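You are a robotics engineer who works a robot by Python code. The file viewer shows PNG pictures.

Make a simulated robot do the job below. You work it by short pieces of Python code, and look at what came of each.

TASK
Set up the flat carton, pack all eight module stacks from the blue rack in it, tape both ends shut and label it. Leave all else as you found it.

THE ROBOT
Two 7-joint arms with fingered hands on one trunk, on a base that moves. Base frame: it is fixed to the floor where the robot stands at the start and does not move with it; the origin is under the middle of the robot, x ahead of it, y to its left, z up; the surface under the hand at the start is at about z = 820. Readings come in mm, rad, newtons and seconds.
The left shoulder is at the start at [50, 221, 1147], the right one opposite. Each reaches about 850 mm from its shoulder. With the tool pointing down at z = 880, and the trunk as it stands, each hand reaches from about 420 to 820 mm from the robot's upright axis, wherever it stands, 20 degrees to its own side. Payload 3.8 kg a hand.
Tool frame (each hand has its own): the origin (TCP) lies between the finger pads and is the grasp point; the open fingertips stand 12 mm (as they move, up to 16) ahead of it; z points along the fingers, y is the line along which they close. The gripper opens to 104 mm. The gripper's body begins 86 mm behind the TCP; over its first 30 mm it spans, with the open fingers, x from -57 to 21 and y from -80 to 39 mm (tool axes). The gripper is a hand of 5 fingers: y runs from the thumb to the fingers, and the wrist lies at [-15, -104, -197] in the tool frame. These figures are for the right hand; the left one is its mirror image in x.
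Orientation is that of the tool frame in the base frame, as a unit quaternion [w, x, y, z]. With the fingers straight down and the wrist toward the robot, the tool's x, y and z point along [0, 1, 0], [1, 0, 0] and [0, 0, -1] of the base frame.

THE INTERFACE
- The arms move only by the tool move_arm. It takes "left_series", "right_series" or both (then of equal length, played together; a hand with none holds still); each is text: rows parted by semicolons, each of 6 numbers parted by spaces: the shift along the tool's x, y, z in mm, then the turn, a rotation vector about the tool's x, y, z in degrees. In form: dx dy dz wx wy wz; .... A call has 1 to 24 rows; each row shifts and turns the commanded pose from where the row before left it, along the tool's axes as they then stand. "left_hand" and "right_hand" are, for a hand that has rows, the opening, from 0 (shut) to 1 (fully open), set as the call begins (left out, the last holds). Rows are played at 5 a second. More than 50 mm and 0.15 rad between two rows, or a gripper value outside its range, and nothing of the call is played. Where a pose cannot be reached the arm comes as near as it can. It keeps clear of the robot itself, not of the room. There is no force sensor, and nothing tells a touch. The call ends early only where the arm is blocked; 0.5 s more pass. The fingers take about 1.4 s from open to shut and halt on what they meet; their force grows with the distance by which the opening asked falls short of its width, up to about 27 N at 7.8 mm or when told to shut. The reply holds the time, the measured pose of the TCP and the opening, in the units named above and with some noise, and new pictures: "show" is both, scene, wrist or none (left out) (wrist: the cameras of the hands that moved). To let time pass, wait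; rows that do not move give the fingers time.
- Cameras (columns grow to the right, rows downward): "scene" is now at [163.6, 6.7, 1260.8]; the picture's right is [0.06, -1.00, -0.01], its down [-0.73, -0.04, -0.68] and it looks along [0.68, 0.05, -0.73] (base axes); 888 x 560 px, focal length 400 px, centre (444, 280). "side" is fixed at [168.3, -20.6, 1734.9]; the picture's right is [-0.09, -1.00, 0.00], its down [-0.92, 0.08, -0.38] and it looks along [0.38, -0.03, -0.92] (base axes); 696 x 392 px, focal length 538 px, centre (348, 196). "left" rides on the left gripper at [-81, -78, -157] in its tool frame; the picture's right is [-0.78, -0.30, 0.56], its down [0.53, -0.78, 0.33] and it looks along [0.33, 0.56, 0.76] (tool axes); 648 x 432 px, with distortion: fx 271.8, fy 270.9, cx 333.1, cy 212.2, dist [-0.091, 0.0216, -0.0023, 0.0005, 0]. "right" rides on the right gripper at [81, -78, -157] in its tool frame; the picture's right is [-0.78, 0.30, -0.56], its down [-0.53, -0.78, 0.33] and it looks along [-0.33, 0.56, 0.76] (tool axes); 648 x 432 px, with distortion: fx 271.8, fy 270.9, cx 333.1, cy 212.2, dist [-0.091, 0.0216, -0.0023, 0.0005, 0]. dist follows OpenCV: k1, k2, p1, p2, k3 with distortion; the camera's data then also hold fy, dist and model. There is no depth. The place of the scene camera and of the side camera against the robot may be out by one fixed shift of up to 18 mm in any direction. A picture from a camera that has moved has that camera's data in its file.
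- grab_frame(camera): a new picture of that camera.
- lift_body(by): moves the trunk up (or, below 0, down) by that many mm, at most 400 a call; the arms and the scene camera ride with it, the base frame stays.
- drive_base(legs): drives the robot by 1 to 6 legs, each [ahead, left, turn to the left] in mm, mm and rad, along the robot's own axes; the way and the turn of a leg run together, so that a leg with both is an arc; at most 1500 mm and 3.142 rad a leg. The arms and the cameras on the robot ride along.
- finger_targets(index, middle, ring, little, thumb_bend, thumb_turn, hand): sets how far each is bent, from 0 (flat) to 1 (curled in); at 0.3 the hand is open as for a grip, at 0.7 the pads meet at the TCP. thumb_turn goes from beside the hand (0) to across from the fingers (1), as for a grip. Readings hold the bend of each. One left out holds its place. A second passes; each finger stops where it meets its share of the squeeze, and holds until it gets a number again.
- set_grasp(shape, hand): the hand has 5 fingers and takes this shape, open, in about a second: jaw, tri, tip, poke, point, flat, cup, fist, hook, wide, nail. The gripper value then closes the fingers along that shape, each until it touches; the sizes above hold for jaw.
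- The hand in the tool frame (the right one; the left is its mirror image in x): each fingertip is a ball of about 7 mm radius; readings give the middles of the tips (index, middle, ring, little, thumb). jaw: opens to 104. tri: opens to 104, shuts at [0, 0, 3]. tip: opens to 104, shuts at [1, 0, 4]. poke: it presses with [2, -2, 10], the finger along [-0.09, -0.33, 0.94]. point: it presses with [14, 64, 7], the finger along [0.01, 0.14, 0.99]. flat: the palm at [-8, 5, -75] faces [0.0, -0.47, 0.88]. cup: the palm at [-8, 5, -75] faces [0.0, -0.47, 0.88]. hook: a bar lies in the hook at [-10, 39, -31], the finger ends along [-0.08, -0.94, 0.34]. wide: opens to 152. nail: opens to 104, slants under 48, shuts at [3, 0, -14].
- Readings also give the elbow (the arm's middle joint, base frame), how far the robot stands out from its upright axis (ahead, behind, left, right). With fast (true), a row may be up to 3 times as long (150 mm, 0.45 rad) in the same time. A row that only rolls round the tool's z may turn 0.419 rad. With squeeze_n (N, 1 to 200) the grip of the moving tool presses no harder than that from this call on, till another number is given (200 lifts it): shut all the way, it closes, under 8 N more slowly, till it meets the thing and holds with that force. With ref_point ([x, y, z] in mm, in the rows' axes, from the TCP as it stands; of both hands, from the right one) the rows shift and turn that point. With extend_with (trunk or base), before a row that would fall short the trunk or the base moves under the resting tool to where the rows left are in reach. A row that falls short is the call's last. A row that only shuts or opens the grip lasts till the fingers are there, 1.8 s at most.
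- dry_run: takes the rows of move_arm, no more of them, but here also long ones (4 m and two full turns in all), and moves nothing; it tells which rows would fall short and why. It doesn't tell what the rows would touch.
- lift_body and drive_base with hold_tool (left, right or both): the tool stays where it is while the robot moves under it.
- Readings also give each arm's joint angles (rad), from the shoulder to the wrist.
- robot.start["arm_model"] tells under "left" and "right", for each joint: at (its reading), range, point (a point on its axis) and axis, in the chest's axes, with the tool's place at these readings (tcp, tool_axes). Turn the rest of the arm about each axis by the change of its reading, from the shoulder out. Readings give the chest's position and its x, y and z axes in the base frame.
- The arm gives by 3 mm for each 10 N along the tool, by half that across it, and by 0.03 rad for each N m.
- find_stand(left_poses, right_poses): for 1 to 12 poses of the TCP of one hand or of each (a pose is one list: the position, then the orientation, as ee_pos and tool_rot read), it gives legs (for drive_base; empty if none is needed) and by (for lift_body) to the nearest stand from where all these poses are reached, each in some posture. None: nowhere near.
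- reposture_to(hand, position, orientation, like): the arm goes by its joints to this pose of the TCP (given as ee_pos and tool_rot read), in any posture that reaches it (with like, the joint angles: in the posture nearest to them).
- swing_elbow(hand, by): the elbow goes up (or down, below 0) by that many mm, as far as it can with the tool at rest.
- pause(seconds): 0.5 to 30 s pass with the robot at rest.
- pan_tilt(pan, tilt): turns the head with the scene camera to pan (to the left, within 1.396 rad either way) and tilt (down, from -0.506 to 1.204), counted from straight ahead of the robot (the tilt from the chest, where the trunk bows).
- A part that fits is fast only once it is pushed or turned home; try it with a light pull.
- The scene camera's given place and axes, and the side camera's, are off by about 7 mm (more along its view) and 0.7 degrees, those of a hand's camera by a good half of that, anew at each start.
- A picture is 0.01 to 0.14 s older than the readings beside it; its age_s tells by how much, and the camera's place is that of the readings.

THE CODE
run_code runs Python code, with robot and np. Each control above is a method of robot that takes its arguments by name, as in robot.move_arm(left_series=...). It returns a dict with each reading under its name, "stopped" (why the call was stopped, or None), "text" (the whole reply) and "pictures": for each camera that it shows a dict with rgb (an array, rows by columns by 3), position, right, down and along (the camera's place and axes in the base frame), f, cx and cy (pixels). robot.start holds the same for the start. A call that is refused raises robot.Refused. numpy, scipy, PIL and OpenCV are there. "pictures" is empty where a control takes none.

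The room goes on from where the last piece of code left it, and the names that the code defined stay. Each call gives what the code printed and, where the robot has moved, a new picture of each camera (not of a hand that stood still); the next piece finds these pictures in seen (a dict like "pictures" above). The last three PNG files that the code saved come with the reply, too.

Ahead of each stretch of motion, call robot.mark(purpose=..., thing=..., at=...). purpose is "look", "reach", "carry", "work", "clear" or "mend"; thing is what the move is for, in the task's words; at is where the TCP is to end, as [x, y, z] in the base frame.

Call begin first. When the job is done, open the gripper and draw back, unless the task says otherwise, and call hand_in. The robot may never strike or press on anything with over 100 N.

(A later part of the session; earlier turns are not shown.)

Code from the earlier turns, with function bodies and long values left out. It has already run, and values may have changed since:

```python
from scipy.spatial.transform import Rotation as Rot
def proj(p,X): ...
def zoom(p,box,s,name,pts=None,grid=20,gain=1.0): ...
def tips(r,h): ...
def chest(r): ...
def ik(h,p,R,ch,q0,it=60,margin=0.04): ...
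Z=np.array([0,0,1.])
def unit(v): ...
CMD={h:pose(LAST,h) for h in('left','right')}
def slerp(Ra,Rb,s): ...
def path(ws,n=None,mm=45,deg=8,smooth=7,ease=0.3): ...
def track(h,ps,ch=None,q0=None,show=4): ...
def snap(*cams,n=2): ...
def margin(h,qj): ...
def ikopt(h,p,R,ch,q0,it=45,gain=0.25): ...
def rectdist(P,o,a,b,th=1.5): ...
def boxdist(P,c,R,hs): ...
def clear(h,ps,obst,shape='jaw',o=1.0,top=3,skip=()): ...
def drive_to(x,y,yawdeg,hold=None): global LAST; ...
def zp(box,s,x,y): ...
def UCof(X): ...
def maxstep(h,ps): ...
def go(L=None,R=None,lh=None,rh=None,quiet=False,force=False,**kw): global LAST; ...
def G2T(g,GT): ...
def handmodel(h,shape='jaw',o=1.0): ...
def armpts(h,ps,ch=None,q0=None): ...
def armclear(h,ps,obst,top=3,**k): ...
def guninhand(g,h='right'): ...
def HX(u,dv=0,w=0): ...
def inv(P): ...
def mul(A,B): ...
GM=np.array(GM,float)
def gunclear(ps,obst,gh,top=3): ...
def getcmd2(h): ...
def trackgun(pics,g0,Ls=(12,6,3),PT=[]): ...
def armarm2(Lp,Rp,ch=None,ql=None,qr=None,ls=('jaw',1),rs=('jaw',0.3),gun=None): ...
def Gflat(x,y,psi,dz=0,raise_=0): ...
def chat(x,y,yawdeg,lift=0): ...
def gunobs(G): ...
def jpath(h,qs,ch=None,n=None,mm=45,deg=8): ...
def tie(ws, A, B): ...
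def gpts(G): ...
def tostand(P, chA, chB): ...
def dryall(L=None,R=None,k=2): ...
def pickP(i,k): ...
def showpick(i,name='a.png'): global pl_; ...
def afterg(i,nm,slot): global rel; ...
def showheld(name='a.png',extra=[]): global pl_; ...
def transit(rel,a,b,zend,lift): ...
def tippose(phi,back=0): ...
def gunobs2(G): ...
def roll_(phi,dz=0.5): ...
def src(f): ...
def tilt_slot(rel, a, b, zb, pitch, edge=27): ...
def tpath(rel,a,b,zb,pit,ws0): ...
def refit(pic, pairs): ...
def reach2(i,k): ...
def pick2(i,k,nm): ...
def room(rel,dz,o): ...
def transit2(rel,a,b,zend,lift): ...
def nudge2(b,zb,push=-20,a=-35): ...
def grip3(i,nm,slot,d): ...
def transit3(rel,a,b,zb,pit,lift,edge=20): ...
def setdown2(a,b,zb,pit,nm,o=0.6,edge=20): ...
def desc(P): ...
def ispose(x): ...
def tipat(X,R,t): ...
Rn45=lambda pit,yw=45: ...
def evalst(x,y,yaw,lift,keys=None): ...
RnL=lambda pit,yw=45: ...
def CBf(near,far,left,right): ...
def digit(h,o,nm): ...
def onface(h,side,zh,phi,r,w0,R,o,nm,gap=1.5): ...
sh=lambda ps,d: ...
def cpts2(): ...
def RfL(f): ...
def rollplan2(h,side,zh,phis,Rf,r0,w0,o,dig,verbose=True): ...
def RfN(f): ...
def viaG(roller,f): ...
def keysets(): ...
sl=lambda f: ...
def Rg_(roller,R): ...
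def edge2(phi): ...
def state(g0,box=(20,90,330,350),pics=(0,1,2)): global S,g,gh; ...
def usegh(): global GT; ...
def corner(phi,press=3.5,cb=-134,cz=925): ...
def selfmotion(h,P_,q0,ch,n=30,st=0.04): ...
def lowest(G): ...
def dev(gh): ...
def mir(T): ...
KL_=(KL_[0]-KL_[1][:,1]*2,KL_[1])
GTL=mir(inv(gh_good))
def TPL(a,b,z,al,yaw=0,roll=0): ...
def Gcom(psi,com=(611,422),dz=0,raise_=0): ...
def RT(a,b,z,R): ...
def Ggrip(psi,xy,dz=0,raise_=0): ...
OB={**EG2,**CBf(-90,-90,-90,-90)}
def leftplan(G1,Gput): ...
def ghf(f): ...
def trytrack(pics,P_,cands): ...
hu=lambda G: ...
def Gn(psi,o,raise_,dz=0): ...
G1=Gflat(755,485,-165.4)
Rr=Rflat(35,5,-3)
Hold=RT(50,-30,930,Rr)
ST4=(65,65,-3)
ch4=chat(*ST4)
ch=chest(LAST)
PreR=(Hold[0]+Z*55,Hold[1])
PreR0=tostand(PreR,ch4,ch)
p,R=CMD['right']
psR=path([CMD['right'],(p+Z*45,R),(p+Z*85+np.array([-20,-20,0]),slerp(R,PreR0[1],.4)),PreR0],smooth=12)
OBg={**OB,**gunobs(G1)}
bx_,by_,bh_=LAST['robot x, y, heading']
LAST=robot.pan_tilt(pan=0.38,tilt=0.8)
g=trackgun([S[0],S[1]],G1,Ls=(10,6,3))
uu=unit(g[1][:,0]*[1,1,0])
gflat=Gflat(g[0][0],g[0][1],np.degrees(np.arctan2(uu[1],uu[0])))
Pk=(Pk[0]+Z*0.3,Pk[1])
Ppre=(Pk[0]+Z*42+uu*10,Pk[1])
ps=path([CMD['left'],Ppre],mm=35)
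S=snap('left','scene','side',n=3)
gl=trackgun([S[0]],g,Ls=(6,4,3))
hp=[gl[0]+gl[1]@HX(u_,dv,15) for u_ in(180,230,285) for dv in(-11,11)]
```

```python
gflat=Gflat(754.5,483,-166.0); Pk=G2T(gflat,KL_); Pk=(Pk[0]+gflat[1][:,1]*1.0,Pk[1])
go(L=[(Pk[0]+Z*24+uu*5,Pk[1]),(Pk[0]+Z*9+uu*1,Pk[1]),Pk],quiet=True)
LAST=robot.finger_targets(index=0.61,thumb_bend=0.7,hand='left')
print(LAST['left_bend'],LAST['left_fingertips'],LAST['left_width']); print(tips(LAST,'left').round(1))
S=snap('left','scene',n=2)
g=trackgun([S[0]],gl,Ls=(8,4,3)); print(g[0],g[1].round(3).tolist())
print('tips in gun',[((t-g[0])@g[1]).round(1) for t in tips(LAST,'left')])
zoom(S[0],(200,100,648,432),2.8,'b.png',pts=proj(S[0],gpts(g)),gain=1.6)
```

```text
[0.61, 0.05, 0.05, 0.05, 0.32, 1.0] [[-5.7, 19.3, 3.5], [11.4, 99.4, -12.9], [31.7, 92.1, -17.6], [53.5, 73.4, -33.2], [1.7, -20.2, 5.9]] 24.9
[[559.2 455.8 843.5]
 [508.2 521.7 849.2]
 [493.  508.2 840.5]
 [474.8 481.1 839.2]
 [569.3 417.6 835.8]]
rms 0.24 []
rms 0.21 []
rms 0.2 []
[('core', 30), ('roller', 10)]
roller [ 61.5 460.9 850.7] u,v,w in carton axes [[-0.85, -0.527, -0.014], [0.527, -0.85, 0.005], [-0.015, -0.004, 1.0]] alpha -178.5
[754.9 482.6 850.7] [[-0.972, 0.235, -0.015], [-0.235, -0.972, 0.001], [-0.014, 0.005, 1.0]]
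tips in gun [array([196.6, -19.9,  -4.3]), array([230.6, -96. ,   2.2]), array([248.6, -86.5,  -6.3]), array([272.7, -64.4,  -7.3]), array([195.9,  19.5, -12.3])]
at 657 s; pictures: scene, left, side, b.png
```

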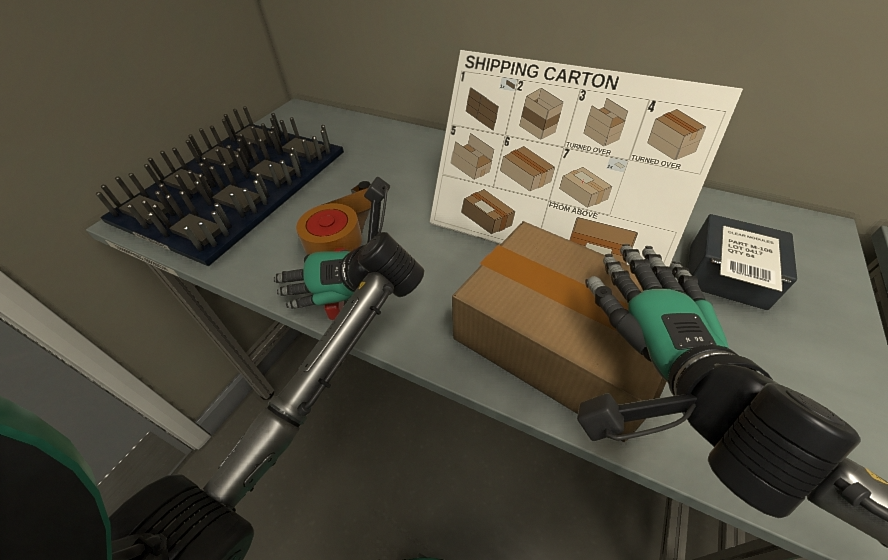

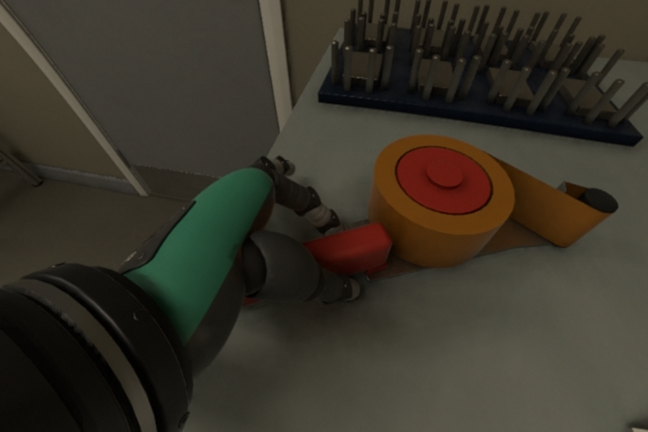

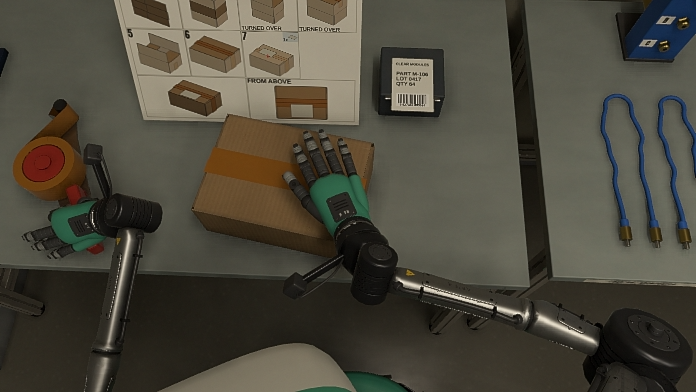

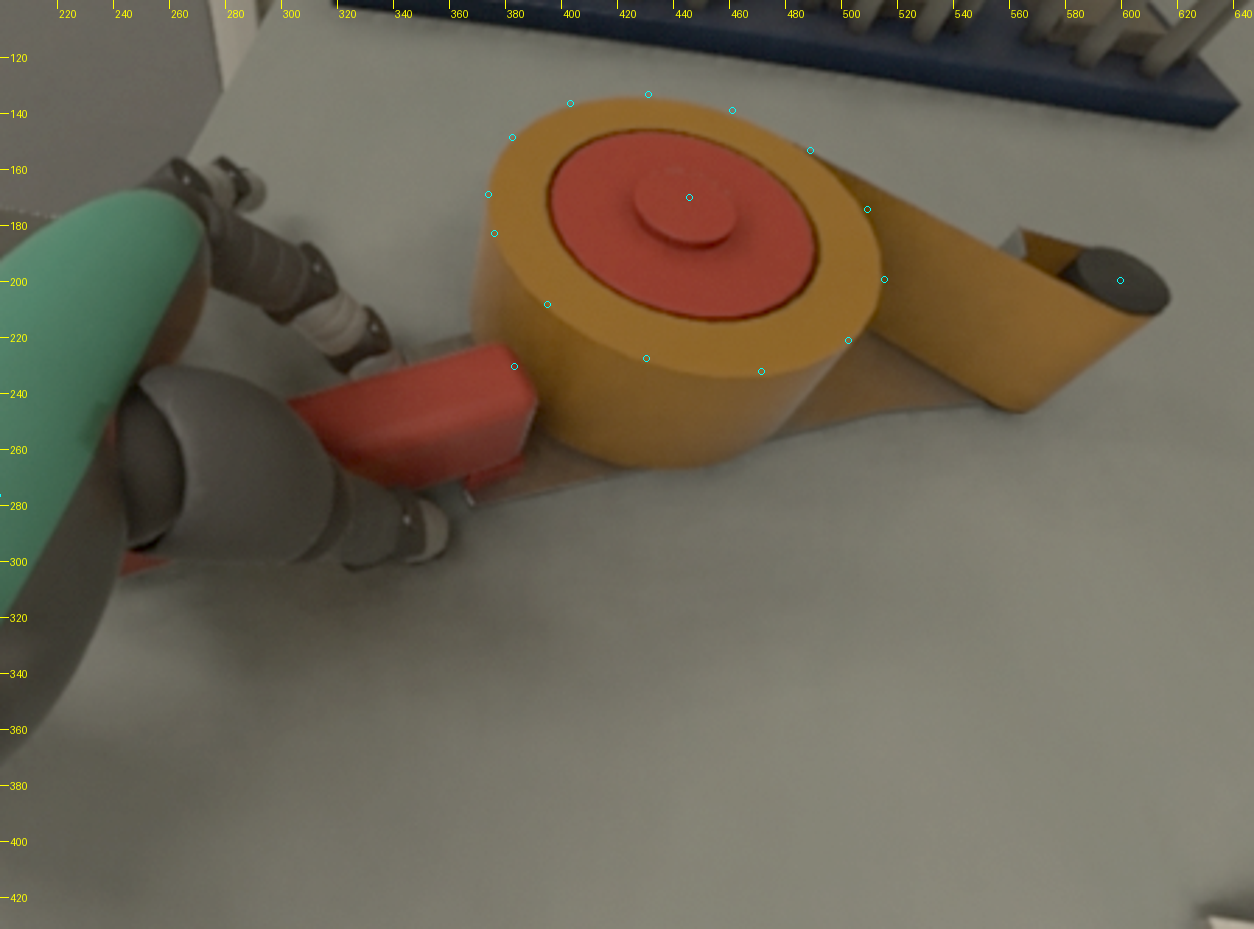

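```python
LAST=robot.finger_targets(index=0.85,thumb_bend=1.0,hand='left')
print(LAST['left_bend'],LAST['left_fingertips'],LAST['left_width'])
S=snap('left',n=2); g=trackgun([S],g,Ls=(8,4,3)); print(g[0],g[1].round(3).tolist()); print('tips in gun',[((t-g[0])@g[1]).round(1) for t in tips(LAST,'left')])
zoom(S,(200,100,648,432),2.8,'b.png',pts=proj(S,gpts(g)),gain=1.6)
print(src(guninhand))
```

```text
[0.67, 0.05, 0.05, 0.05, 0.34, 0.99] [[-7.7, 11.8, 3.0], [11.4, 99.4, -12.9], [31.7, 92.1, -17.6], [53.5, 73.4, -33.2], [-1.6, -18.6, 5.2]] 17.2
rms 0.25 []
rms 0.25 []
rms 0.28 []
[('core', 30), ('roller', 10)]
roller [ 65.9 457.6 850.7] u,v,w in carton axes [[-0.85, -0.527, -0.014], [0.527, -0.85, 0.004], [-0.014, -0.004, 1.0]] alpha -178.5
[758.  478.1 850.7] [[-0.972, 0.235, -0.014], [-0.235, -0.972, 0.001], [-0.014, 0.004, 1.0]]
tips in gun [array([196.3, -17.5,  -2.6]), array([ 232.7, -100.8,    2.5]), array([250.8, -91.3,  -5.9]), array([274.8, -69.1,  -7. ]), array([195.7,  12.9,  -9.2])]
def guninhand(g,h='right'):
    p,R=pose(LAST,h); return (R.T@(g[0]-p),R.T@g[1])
at 658 s; pictures: scene, left, side, b.png
```

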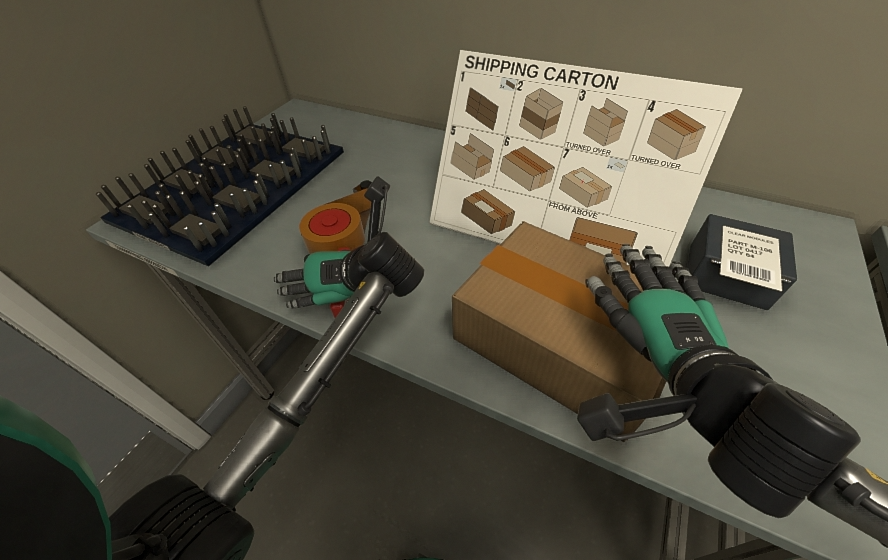

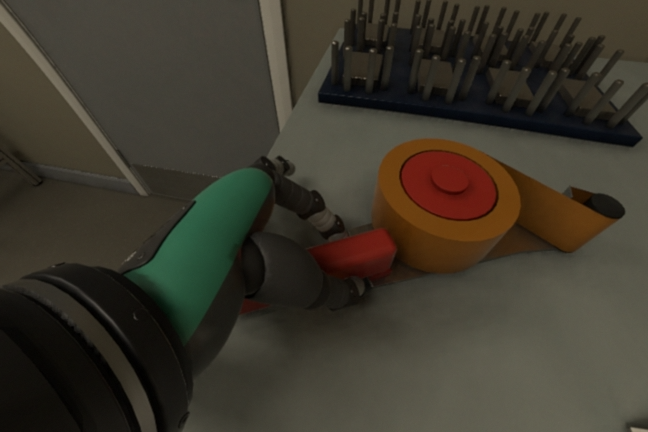

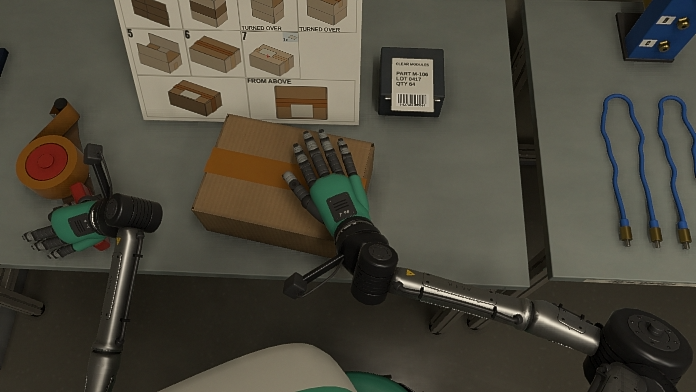

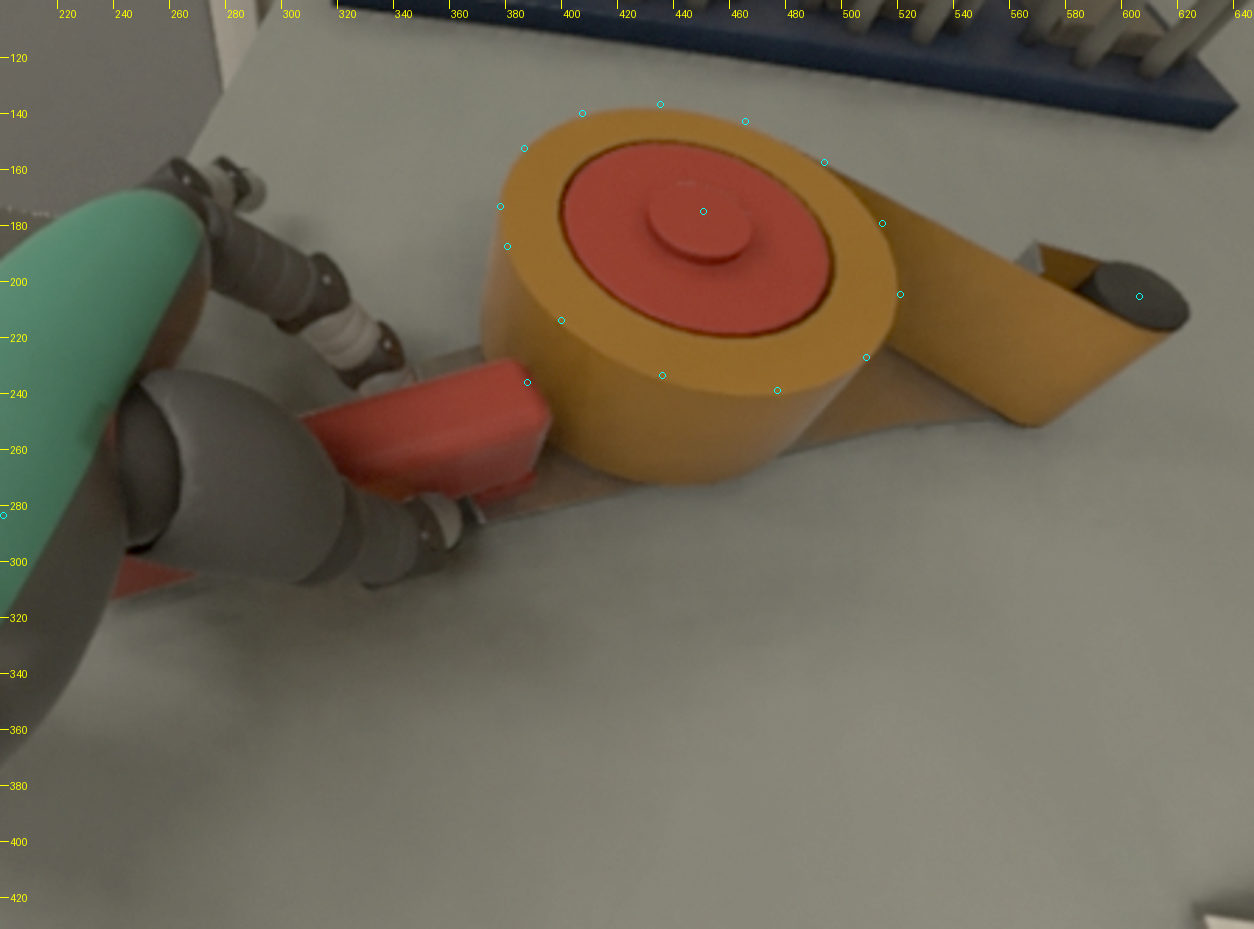

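```python
p,R=CMD['left']
robot.mark(purpose='carry',thing='tape gun',at=(p+Z*25).round().tolist())
go(L=[(p+Z*5,R),(p+Z*15,R),(p+Z*25,R)],quiet=True)
print(LAST['left_bend'],LAST['left_fingertips'],LAST['left_width'])
S=snap('left',n=3); g=trackgun([S],(g[0]+Z*8,g[1]),Ls=(14,8,4,3)); print(g[0],g[1].round(3).tolist()); ghL=guninhand(g,'left')
print('handle z',(g[0]+g[1]@HX(260))[2]); print('tips in gun',[((t-g[0])@g[1]).round(1) for t in tips(LAST,'left')])
zoom(S,(200,100,648,432),2.8,'b.png',pts=proj(S,gpts(g)),gain=1.9)
```

```text
[0.6, 0.05, 0.05, 0.07, 0.68, 1.0] [[-8.1, 18.3, 5.2], [11.4, 99.4, -12.9], [31.7, 92.1, -17.6], [49.1, 73.3, -33.1], [1.7, -11.2, 3.1]] 16.4
rms 0.23 []
rms 0.15 []
rms 0.17 []
rms 0.15 []
[('core', 30)]
roller [ 73.1 457.2 864.7] u,v,w in carton axes [[-0.824, -0.566, 0.027], [0.567, -0.823, 0.026], [0.008, 0.037, 0.999]] alpha 177.2
[764.7 475.5 864.7] [[-0.959, 0.281, 0.019], [-0.28, -0.959, 0.033], [0.027, 0.026, 0.999]]
handle z 871.9474723284854
tips in gun [array([198.5, -37.4,  -2.1]), array([ 232.3, -115.5,    4.6]), array([ 250.5, -107. ,   -4.7]), array([271.9, -86.1,  -4.3]), array([204.8,  -7.5,  -8.2])]
at 659 s; pictures: scene, left, side, b.png
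```

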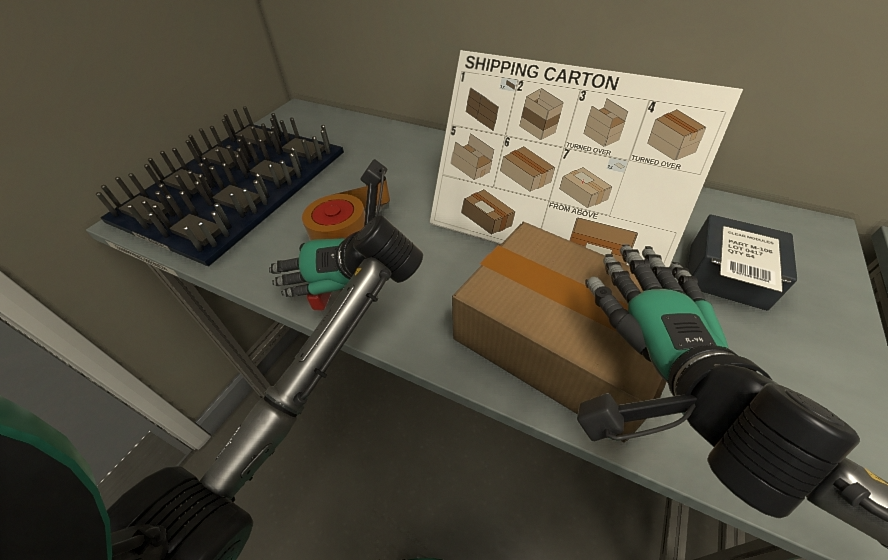

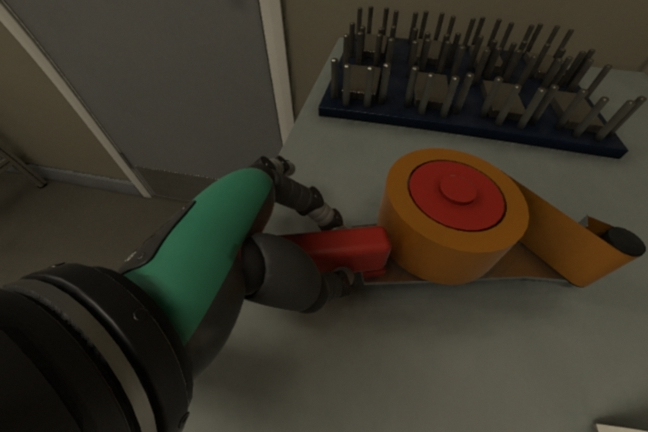

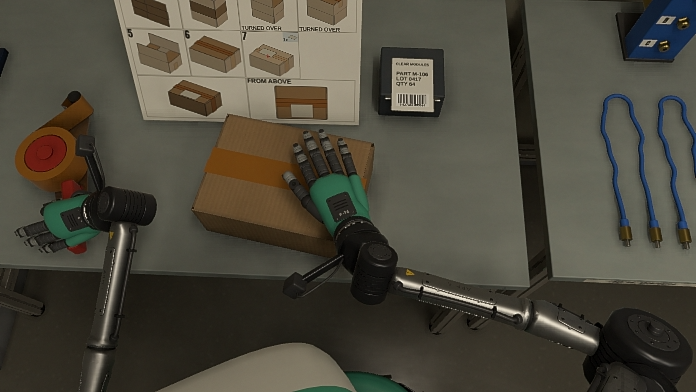

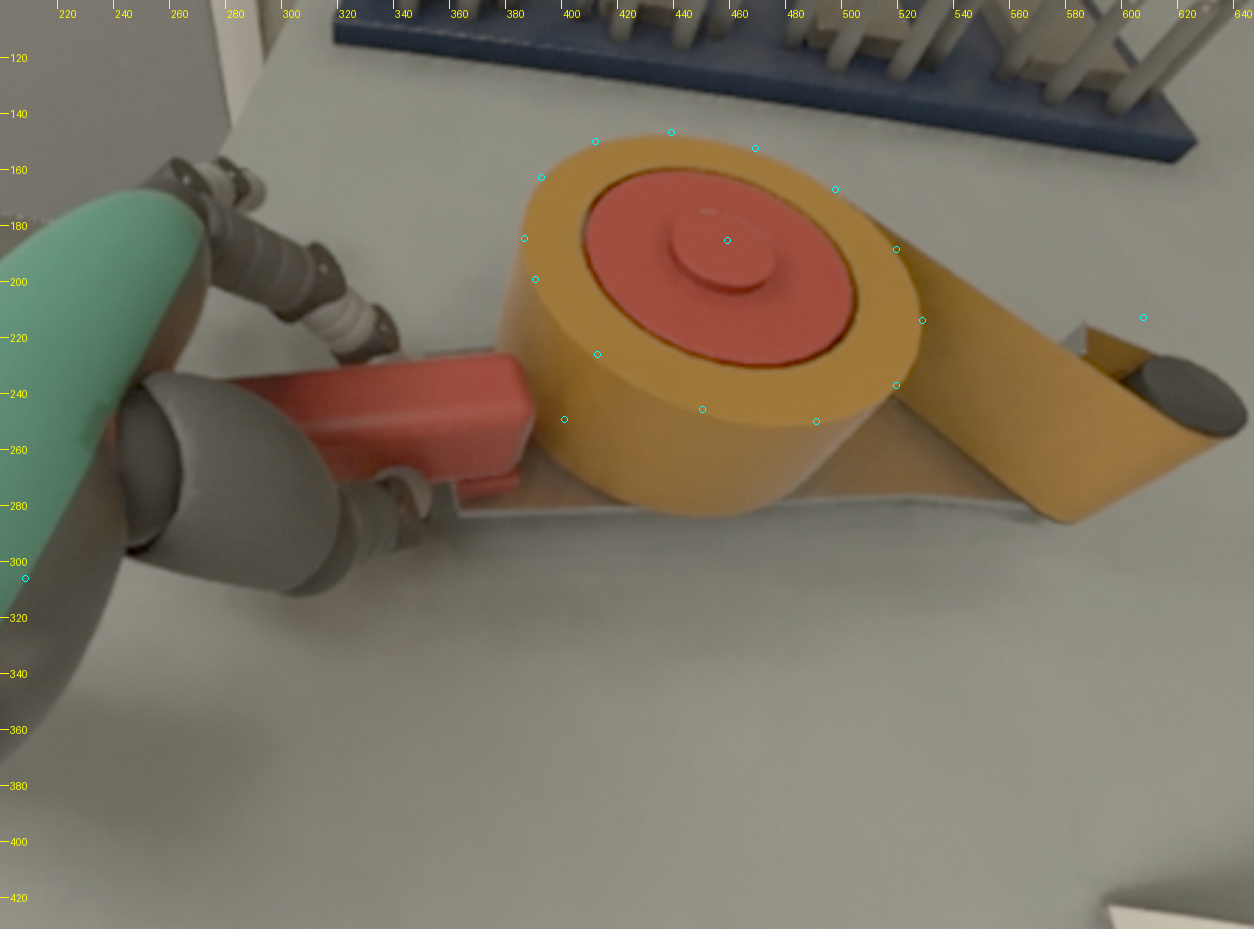

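```python
LAST=robot.finger_targets(middle=1.0,ring=1.0,little=1.0,hand='left')
LAST=robot.pause(seconds=1.5)
print(LAST['left_bend'],LAST['left_fingertips'],LAST['left_width'])
S=snap('left','scene','side',n=3)
g=trackgun([S[0]],g,Ls=(8,4),PT=[('roller',(S[0],*zp((200,100,648,432),2.8,1190,396)))]*2); g=trackgun([S[0],S[2]],g,Ls=(8,4,3))
print(g[0],g[1].round(3).tolist(),lowest(g)); ghL=guninhand(g,'left'); print(inv(ghL)[0],inv(ghL)[1].round(2).tolist())
def devL(gh_): return np.degrees(Rot.from_matrix(GTL[1]@gh_[1]).as_rotvec()).round(1)
print(devL(ghL)); print('tips in gun',[((t-g[0])@g[1]).round(1) for t in tips(LAST,'left')])
zoom(S[0],(200,100,648,432),2.8,'b.png',pts=proj(S[0],gpts(g)),gain=1.9)
```

```text
[0.6, 0.55, 0.58, 0.07, 0.68, 1.0] [[-8.1, 18.3, 5.2], [10.9, 24.1, 8.4], [28.8, 21.8, 1.7], [48.3, 71.3, -31.3], [1.7, -11.2, 3.1]] 16.5
rms 0.29 []
rms 0.46 []
[('core', 30), ('roller', 6)]
roller [ 75.2 428.9 868.9] u,v,w in carton axes [[-0.935, -0.353, -0.004], [0.353, -0.935, 0.0], [-0.004, -0.001, 1.0]] alpha -179.3
rms 0.35 []
rms 0.37 []
rms 0.37 []
[('core', 30), ('roller', 8), ('core', 30), ('roller', 10)]
roller [ 75.2 431.5 868.5] u,v,w in carton axes [[-0.928, -0.372, -0.002], [0.372, -0.928, 0.001], [-0.002, -0.0, 1.0]] alpha -179.6
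[758.7 450.5 868.5] [[-0.998, 0.063, -0.002], [-0.063, -0.998, 0.0], [-0.002, 0.001, 1.0]] 836.0342206188525
[198.1   3.4  -2.3] [[0.77, 0.31, -0.56], [0.23, -0.95, -0.21], [-0.6, 0.04, -0.8]]
[17.   5.1 -4.5]
tips in gun [array([194.6, -17. ,  -0.9]), array([209.2, -18.9, -14.7]), array([226. , -11.2, -20.1]), array([274.7, -46.8,  -3.5]), array([194.2,  13.7,  -6.2])]
at 663 s; pictures: scene, side, b.png
```

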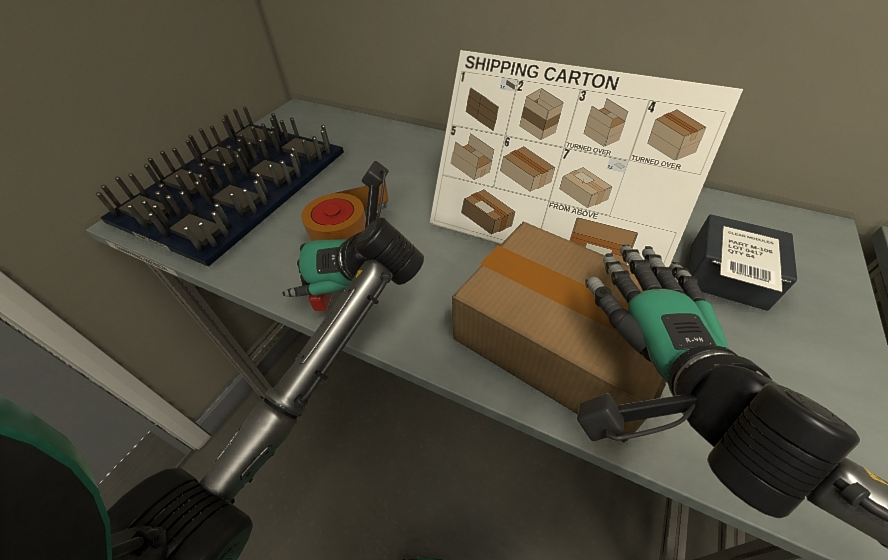

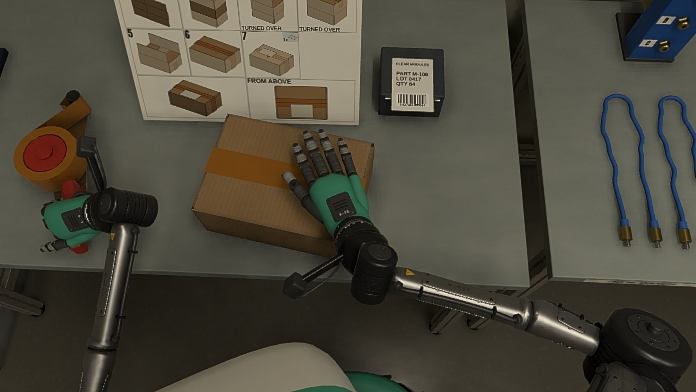

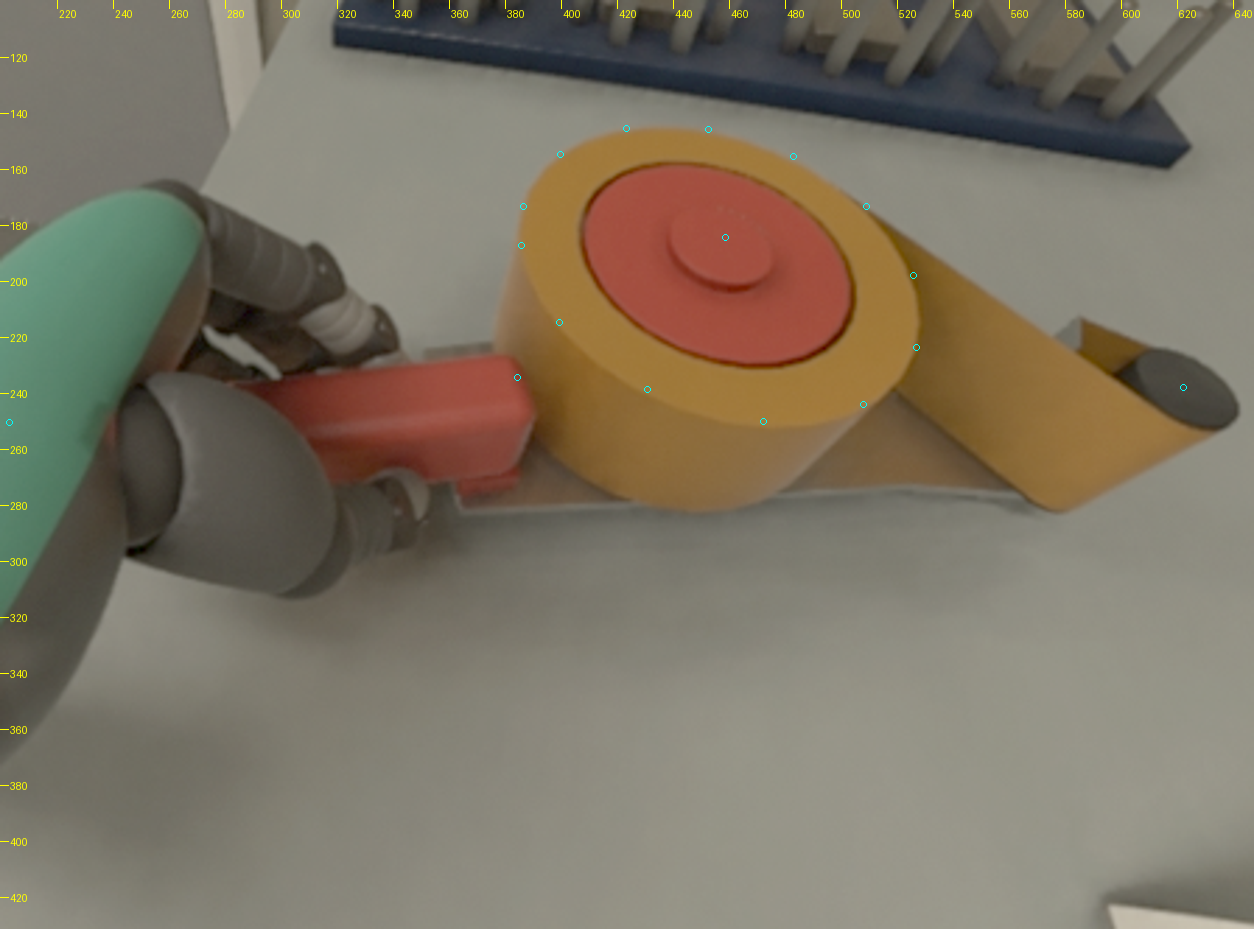

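```python
GTL0=GTL; GTL=inv(ghL)
def gun_vs_right(Lp,Rp,gh_,rs=('flat',1)):
    SR,NR=handmodel('right',*rs); AR=armpts('right',Rp); b_=(1e9,)
    for i in range(max(len(Lp),len(Rp))):
        a=Lp[min(i,len(Lp)-1)]; ir=min(i,len(Rp)-1); b=Rp[ir]; G=mul(a,gh_)
        A=np.c_[G[0]+GM[:,:3]@G[1].T,GM[:,3]]; B=np.vstack([AR[ir],np.c_[b[0]+SR[:,:3]@b[1].T,SR[:,3]]]); NB=['arm']*len(AR[ir])+list(NR)
        d=np.linalg.norm(A[:,None,:3]-B[None,:,:3],axis=2)-A[:,3][:,None]-B[:,3][None]; j=np.unravel_index(d.argmin(),d.shape)
        if d[j]<b_[0]: b_=(round(float(d[j])),int(j[0]),NB[j[1]],i)
    print('gun-right',b_)
for h in('left','right'): CMD[h]=getcmd2(h)[0]
p,R=CMD['left']
Rmid=TPL(0,0,0,40)[1]
W=[CMD['left'],(p+Z*45,slerp(R,Rmid,.08)),(p+Z*105+np.array([10,-20,0]),slerp(R,Rmid,.5)),TPL(0,190,950,40),TPL(0,110,958,68),TPL(0,72,950,90)]
A=path(W,smooth=25); print(len(A),maxstep('left',A)); print(track('left',A,show=3)[1:])
gunclear(A,OB,ghL,4); clear('left',A,OB,'jaw',0.3); armclear('left',A,OB)
Bq=path([TPL(0,72,950,90),TPL(0,72,937,90),TPL(0,122,937,88),TPL(0,141,932,55),TPL(0,146,918,26),TPL(0,146,872,25),TPL(0,146,866,66),TPL(0,205,890,66)])
qA=track('left',A,show=0)[0]; print(track('left',Bq,q0=qA,show=3)[1:]); clear('left',Bq,OB,'jaw',0.3); armclear('left',Bq,OB,q0=qA)
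Hold=RT(50,-35,921.5,Rr); print([UCof(Hold[0]+Hold[1]@np.array(t)).round().tolist() for t in LAST['right_fingertips']])
gun_vs_right(A+Bq,[Hold],ghL); armarm2(A+Bq,[Hold],ls=('jaw',0.3),rs=('flat',1))
dryall(L=A,k=2)
```

```text
31 (np.float64(37.8), np.float64(7.8))
left 0 [559.8 436.2 884.4] [0.13, 0.26, -0.13, 1.85, -0.69, -1.66, 2.16] e 0 0 elb [151. 357. 950.] wr [ 465.  284. 1018.]
left 3 [561.2 433.3 918.5] [-0.01, 0.34, -0.16, 1.99, -0.79, -1.46, 2.15] e 0 0 elb [113. 381. 953.] wr [ 422.  285. 1012.]
left 6 [564.  427.7 937.5] [-0.17, 0.47, -0.17, 2.03, -0.95, -1.19, 2.26] e 0 0 elb [ 75. 418. 969.] wr [383. 303. 982.]
left 9 [567.2 421.4 956.6] [-0.29, 0.62, -0.14, 2.0, -1.23, -0.93, 2.51] e 0 0 elb [ 52. 458. 996.] wr [357. 344. 949.]
left 12 [577.5 414.4 979.5] [-0.31, 0.83, -0.15, 1.88, -1.64, -0.82, 2.93] e 0 0 elb [  65.  504. 1034.] wr [360. 404. 928.]
left 15 [ 602.7  406.8 1008.6] [0.32, 1.35, -0.99, 1.81, -1.51, -1.16, 2.96] e 10 11 elb [ 152.  566. 1150.] wr [384. 449. 948.]
left 18 [ 629.3  399.3 1038.3] [1.73, 1.22, -2.53, 1.67, -1.55, -1.37, 2.96] e 26 17 elb [ 232.  551. 1218.] wr [429. 472. 967.]
left 21 [ 651.8  385.5 1068.6] [1.77, 1.14, -2.53, 1.5, -1.81, -1.37, 2.96] e 35 24 elb [ 252.  540. 1226.] wr [479. 499. 991.]
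left 24 [ 634.5  306.  1111.8] [1.98, 1.16, -2.53, 1.62, -2.09, -1.13, 2.96] e 26 18 elb [ 246.  543. 1253.] wr [ 502.  466. 1061.]
left 27 [ 603.6  211.9 1140.3] [2.24, 1.17, -2.53, 1.92, -2.22, -0.65, 2.96] e 19 12 elb [ 232.  546. 1284.] wr [ 486.  385. 1149.]
left 30 [ 578.3  134.9 1148.1] [2.43, 1.01, -2.53, 2.09, -2.19, -0.29, 2.96] e 12 7 elb [ 248.  521. 1335.] wr [ 464.  303. 1216.]
(np.float64(23.54041869153299), np.float64(0.040000000000000036))
gun clear: [((13, 0, 29), 'farF'), ((13, 2, 29), 'nearF'), ((16, 0, 29), 'leftF'), ((18, 2, 24), 'leftW')]
left clear: [((41, 'lit', 0), 'table'), ((64, 'wrist', 0), 'nearW'), ((65, 'wrist', 0), 'nearF')]
left arm clear: [((71, 9, 0), 'nearW'), ((73, 9, 0), 'nearF'), ((74, 9, 0), 'leftW')]
left 0 [ 584.6  154.  1135. ] [2.37, 1.06, -2.53, 2.06, -2.25, -0.33, 2.96] e 14 8 elb [ 245.  529. 1319.] wr [ 469.  321. 1197.]
left 3 [ 611.   234.4 1118.6] [2.17, 1.18, -2.53, 1.84, -2.29, -0.72, 2.96] e 20 12 elb [ 234.  546. 1276.] wr [ 493.  408. 1127.]
left 6 [ 635.7  309.5 1087.6] [1.9, 1.12, -2.53, 1.56, -2.07, -1.2, 2.96] e 25 17 elb [ 256.  537. 1246.] wr [ 503.  472. 1037.]
left 9 [ 652.9  361.7 1016.8] [1.61, 0.99, -2.53, 1.37, -1.75, -1.54, 2.96] e 41 25 elb [ 286.  514. 1202.] wr [481. 483. 939.]
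left 12 [647.4 345.  981.7] [1.54, 0.93, -2.53, 1.27, -1.83, -1.54, 2.96] e 35 21 elb [ 297.  503. 1190.] wr [488. 489. 922.]
left 15 [ 632.1  298.5 1028.4] [1.79, 1.04, -2.53, 1.45, -2.12, -1.24, 2.96] e 18 13 elb [ 277.  523. 1233.] wr [ 509.  477. 1003.]
left 18 [ 644.9  337.5 1069.6] [1.9, 1.12, -2.53, 1.45, -2.23, -1.17, 2.96] e 24 17 elb [ 256.  537. 1246.] wr [ 516.  508. 1045.]
(np.float64(28.000671052983435), np.float64(0.040000000000000036))
left clear: [((8, 'wrist', 11), 'table'), ((76, 'wrist', 10), 'rack'), ((128, 'thumb', 11), 'sign')]
left arm clear: [((30, 9, 11), 'table'), ((161, 9, 12), 'rack'), ((215, 9, 10), 'leftW')]
[[27.0, -23.0, 915.0], [51.0, -34.0, 920.0], [57.0, -58.0, 926.0], [47.0, -91.0, 926.0], [-26.0, -25.0, 924.0]]
gun-right (74, 6, 'thumb', 30)
arm-arm (178, 'wrist', 'cam', 4)
left hand would fall short: row 7, 8, 9, 10, 11, 12, 13, 14, 15, 16 (row 7: joint 7 at its end (1 is at the shoulder); short by 4.0 mm and 0.035 rad; another posture of the arm reaches the last pose; with extend_with the robot looks for a place from which the rows are in reach)
at 663 s; pictures: scene, side
```

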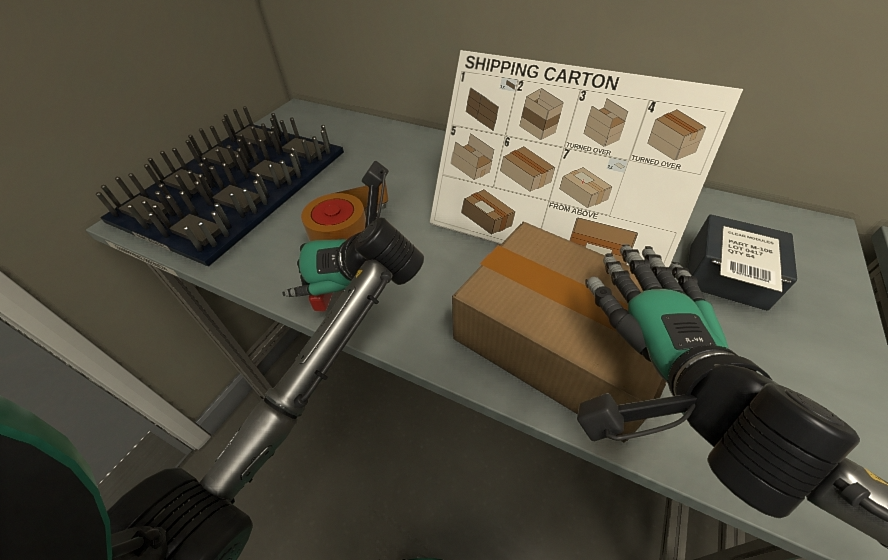

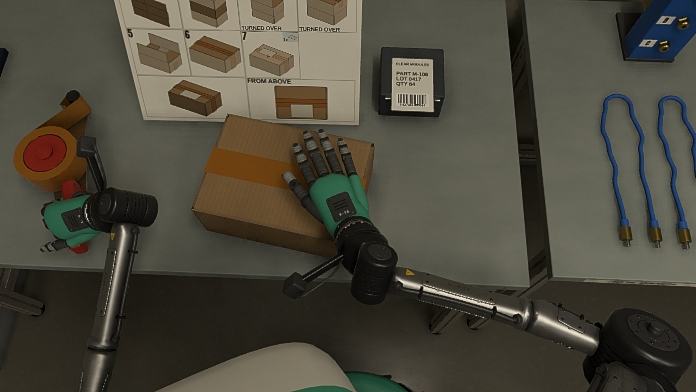

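```python
ch=chest(LAST); q0=np.array(LAST['left_joint angles'])
Wa=(p+Z*60,R); qa=ik('left',*Wa,ch,q0)[0]
for nm,P_ in(('pre',TPL(0,150,965,58)),('t0',TPL(0,72,950,90)),('wall',TPL(0,146,877,29))):
    q_,m,pts=ikopt('left',*P_,ch,[0.43,0.96,-0.2,1.66,-0.75,0.82,1.53]); print(nm,q_.round(2),round(m,2),pts[3].round(),pts[5].round())
Pre=TPL(0,150,965,58); qb=ik('left',*Pre,ch,[0.3,0.8,-0.1,1.7,-0.8,0.8,1.6])[0]; print(qa.round(2),qb.round(2))
ws=tie(jpath('left',[qa,qb]),Wa,Pre)
for w_ in ws[::3]:
    G=mul(w_,ghL); print(w_[0].round(),G[0].round(),'gravity in gun',(-Z@G[1]).round(2),round(lowest(G)))
```

```text
pre [ 0.6  0.9 -0.3  1.4 -0.5  1.1  1.1] 0.88 [ 224.  513. 1088.] [ 551.  515. 1131.]
t0 [ 0.9  1.  -0.7  2.  -1.2  0.7  1.6] 0.52 [ 250.  523. 1136.] [ 486.  318. 1238.]
wall [ 0.8  0.6 -0.3  0.4 -0.4  1.7  1. ] -0.11 [ 291.  427. 1056.] [551. 557. 900.]
[ 0.2  0.2 -0.1  1.9 -0.7 -1.8  2. ] [ 0.5  0.8 -0.1  1.4 -0.8  1.2  1.3]
[560. 436. 927.] [757. 452. 930.] gravity in gun [ 0. -0. -1.] 897
[624. 447. 962.] [817. 412. 988.] gravity in gun [ 0.1  0.2 -1. ] 935
[ 677.  445. 1003.] [ 853.  359. 1038.] gravity in gun [ 0.2  0.4 -0.9] 975
[ 717.  431. 1045.] [ 864.  301. 1074.] gravity in gun [ 0.1  0.6 -0.8] 1018
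[ 743.  408. 1083.] [ 855.  245. 1093.] gravity in gun [ 0.   0.7 -0.7] 1061
[ 753.  380. 1113.] [ 829.  198. 1095.] gravity in gun [-0.1  0.8 -0.5] 1074
[ 749.  351. 1134.] [ 789.  165. 1081.] gravity in gun [-0.3  0.9 -0.4] 1063
[ 732.  327. 1144.] [ 741.  150. 1055.] gravity in gun [-0.5  0.8 -0.2] 1040
[ 703.  310. 1145.] [ 689.  155. 1022.] gravity in gun [-0.6  0.8 -0.1] 1009
[ 665.  305. 1138.] [635. 180. 987.] gravity in gun [-0.8  0.6 -0. ] 976
at 663 s; pictures: none, as the robot has not moved
```

```python
chL=chat(*LAST['robot x, y, heading'][:2],np.degrees(LAST['robot x, y, heading'][2]),-55)
T0=TPL(0,72,950+55,90)
qt=ik('left',*T0,ch,[0.7,0.8,-0.5,2.0,-1.3,0.7,1.7])[0]; print(qt.round(2))
Wa=(p+Z*45,R); qa=ik('left',*Wa,ch,q0)[0]
for qm in([0.05,0.6,-0.15,2.2,-0.8,-0.3,1.8],[-0.1,0.6,-0.1,2.2,-0.8,-0.3,1.8],[0.0,0.65,-0.25,2.25,-0.8,0.0,1.7],[-0.15,0.55,-0.1,2.15,-0.8,0.0,1.7]):
    ws=tie(jpath('left',[qa,qm,qt]),Wa,T0); A=path([CMD['left']]+ws)
    print(qm,len(A)); gunclear(A,OB,ghL,3); gun_vs_right(A,[CMD['right']],ghL); qe,w,m=track('left',A,show=0); print(qe.round(2),w,m)
for w_ in ws[::3]:
    G=mul(w_,ghL); print(w_[0].round(),G[0].round(),'gravity in gun',(-Z@G[1]).round(2),round(lowest(G)))
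Bq=path([TPL(0,72,950,90),TPL(0,72,937,90),TPL(0,122,937,88),TPL(0,141,932,55),TPL(0,146,918,30),TPL(0,146,877,31),TPL(0,146,871,66),TPL(0,205,895,66)])
print(track('left',Bq,ch=chL,q0=qt,show=3)[1:]); clear('left',Bq,OB,'jaw',0.3)
```

```text
[ 0.9  0.9 -0.5  2.  -1.3  0.9  1.8]
[0.05, 0.6, -0.15, 2.2, -0.8, -0.3, 1.8] 31
gun clear: [((43, 0, 5), 'sign'), ((46, 84, 0), 'table'), ((62, 0, 28), 'farF')]
gun-right (-15, 2, 'palm', 25)
[ 0.9  0.9 -0.5  2.  -1.3  0.9  1.8] 0.004272572008160804 0.2642715128373738
[-0.1, 0.6, -0.1, 2.2, -0.8, -0.3, 1.8] 31
gun clear: [((31, 0, 5), 'sign'), ((46, 84, 0), 'table'), ((49, 0, 27), 'nearF')]
gun-right (-21, 0, 'palm', 23)
[ 0.9  0.9 -0.5  2.  -1.4  0.9  1.8] 0.004271232972462864 0.26437104341800555
[0.0, 0.65, -0.25, 2.25, -0.8, 0.0, 1.7] 32
gun clear: [((32, 0, 27), 'nearF'), ((35, 0, 27), 'rightF'), ((36, 0, 5), 'sign')]
gun-right (-28, 6, 'wrist', 24)
[ 0.9  0.9 -0.5  2.  -1.4  0.9  1.8] 0.004267952930704423 0.26337919672019483
[-0.15, 0.55, -0.1, 2.15, -0.8, 0.0, 1.7] 32
gun clear: [((13, 0, 5), 'sign'), ((29, 0, 26), 'nearF'), ((32, 0, 26), 'rightF')]
gun-right (-23, 2, 'palm', 20)
[ 0.8  0.8 -0.4  2.  -1.4  1.   1.8] 0.0042604867647930275 0.2651453996784976
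[560. 436. 912.] [757. 452. 915.] gravity in gun [ 0. -0. -1.] 882
[586. 418. 915.] [773. 356. 934.] gravity in gun [ 0.1  0.2 -1. ] 887
[607. 376. 948.] [757. 249. 972.] gravity in gun [ 0.1  0.4 -0.9] 922
[615. 321. 992.] [ 712.  150. 1011.] gravity in gun [ 0.1  0.6 -0.8] 968
[ 606.  264. 1033.] [ 647.   70. 1033.] gravity in gun [-0.   0.7 -0.7] 1007
[ 582.  214. 1057.] [ 574.   18. 1030.] gravity in gun [-0.2  0.8 -0.6] 1009
[ 555.  170. 1072.] [ 505.  -12. 1013.] gravity in gun [-0.3  0.8 -0.4] 994
[ 535.  127. 1100.] [460. -23. 995.] gravity in gun [-0.6  0.8 -0.3] 978
[ 530.  101. 1129.] [460.   1. 973.] gravity in gun [-0.8  0.6 -0.2] 958
[ 551.  108. 1164.] [517.  67. 973.] gravity in gun [-1.   0.2 -0.1] 961
left 0 [ 584.8  154.6 1135. ] [0.85, 0.94, -0.47, 1.95, -1.27, 0.9, 1.71] e 0 0 elb [ 259.  510. 1067.] wr [ 493.  338. 1223.]
left 3 [ 611.9  237.2 1117.6] [0.63, 0.94, -0.25, 1.72, -0.9, 0.99, 1.39] e 0 0 elb [ 231.  515. 1041.] wr [ 525.  438. 1166.]
left 6 [ 637.1  313.9 1083.5] [0.53, 0.8, -0.11, 1.36, -0.62, 1.19, 1.24] e 0 0 elb [ 230.  490. 1006.] wr [ 552.  520. 1066.]
left 9 [ 654.1  365.5 1000.4] [0.61, 0.61, -0.09, 0.83, -0.45, 1.47, 1.14] e 0 0 elb [259. 446. 986.] wr [564. 554. 922.]
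left 12 [ 638.1  317.  1018.9] [0.49, 0.74, -0.14, 1.24, -0.59, 1.26, 1.09] e 0 0 elb [227. 477. 990.] wr [553. 523. 998.]
left 15 [ 636.5  312.1 1063.7] [0.57, 0.88, -0.19, 1.39, -0.71, 1.19, 1.16] e 0 0 elb [ 229.  505. 1024.] wr [ 552.  518. 1087.]
left 16 [ 644.9  337.5 1074.6] [0.64, 0.89, -0.2, 1.29, -0.71, 1.26, 1.16] e 0 0 elb [ 239.  505. 1034.] wr [ 560.  543. 1098.]
(np.float64(0.003828310716194927), np.float64(0.5347614222829138))
left clear: [((44, 'wrist', 9), 'table'), ((80, 'wrist', 9), 'rack'), ((142, 'thumb', 10), 'sign')]
at 663 s; pictures: none, as the robot has not moved
```

```python
SRf,NRf=handmodel('right','flat',1); b_=CMD['right']; RB=np.vstack([armpts('right',[b_])[0],np.c_[b_[0]+SRf[:,:3]@b_[1].T,SRf[:,3]]])
GMs=GM[[0,3,4,6,7,9,22,24,34,36,43,45,49,51,55,57,84,90]]
def gclear(ws):
    m=1e9
    for w_ in ws:
        G=mul(w_,ghL); A_=G[0]+GMs[:,:3]@G[1].T
        for nm in('sign','farF','nearF','leftW','rack'):
            ob=OB[nm]; m=min(m,((boxdist(A_,*ob[1:]) if ob[0]=='box' else rectdist(A_,*ob[1:]))-GMs[:,3]).min())
        m=min(m,(np.linalg.norm(A_[:,None]-RB[None,:,:3],axis=2)-GMs[:,3][:,None]-RB[:,3][None]).min())
    return m
rng=np.random.default_rng(0); res=[]; cur=np.array([0.2,0.7,-0.1,2.0,-0.8,-0.3,1.8]); cb=1e9
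for it in range(260):
    qm=cur+rng.normal(size=7)*[.15,.15,.15,.1,.1,.1,.1]*(1 if it<160 else .4)
    if margin('left',qm)<0.25: continue
    ws=tie(jpath('left',[qa,qm,qt]),Wa,T0); P_=np.array([w_[0] for w_ in ws]); Nn=np.array([mul(w_,ghL)[0] for w_ in ws])
    L_=np.linalg.norm(np.diff(P_,axis=0),axis=1).sum()+.5*np.linalg.norm(np.diff(Nn,axis=0),axis=1).sum(); c=gclear(ws[::2]); cost=L_+12*max(0,55-c)+20*max(0,880-min(lowest(mul(w_,ghL)) for w_ in ws[:12:2]))
    if cost<cb: cb=cost; cur=qm; bestr=(round(L_),round(c))
print(cur.round(2),bestr)
ws=tie(jpath('left',[qa,cur,qt]),Wa,T0); A=path([CMD['left']]+ws); print(len(A))
for w_ in ws[::3]:
    G=mul(w_,ghL); print(w_[0].round(),G[0].round(),'gravity in gun',(-Z@G[1]).round(2),round(lowest(G)))
print(track('left',A,show=3)[1:]); gunclear(A,OB,ghL,3); clear('left',A,OB,'jaw',0.3); armarm2(A,[CMD['right']],ls=('jaw',0.3),rs=('flat',1))
dryall(L=A,k=2)
```

```text
[-0.   0.8  0.1  1.9 -0.9 -0.2  1.7] (948, 54)
Traceback (most recent call last):
  File "code425", line 19, in <module>
    ws=tie(jpath('left',[qa,cur,qt]),Wa,T0); A=path([CMD['left']]+ws); print(len(A))
                                               ~~~~^^^^^^^^^^^^^^^^^^
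  File "code10", line 34, in path
    D=dense(ws,smooth=smooth); c=cost(D,mm,deg)
                                 ~~~~^^^^^^^^^^
TypeError: 'numpy.float64' object is not callable
at 663 s; pictures: none, as the robot has not moved
```

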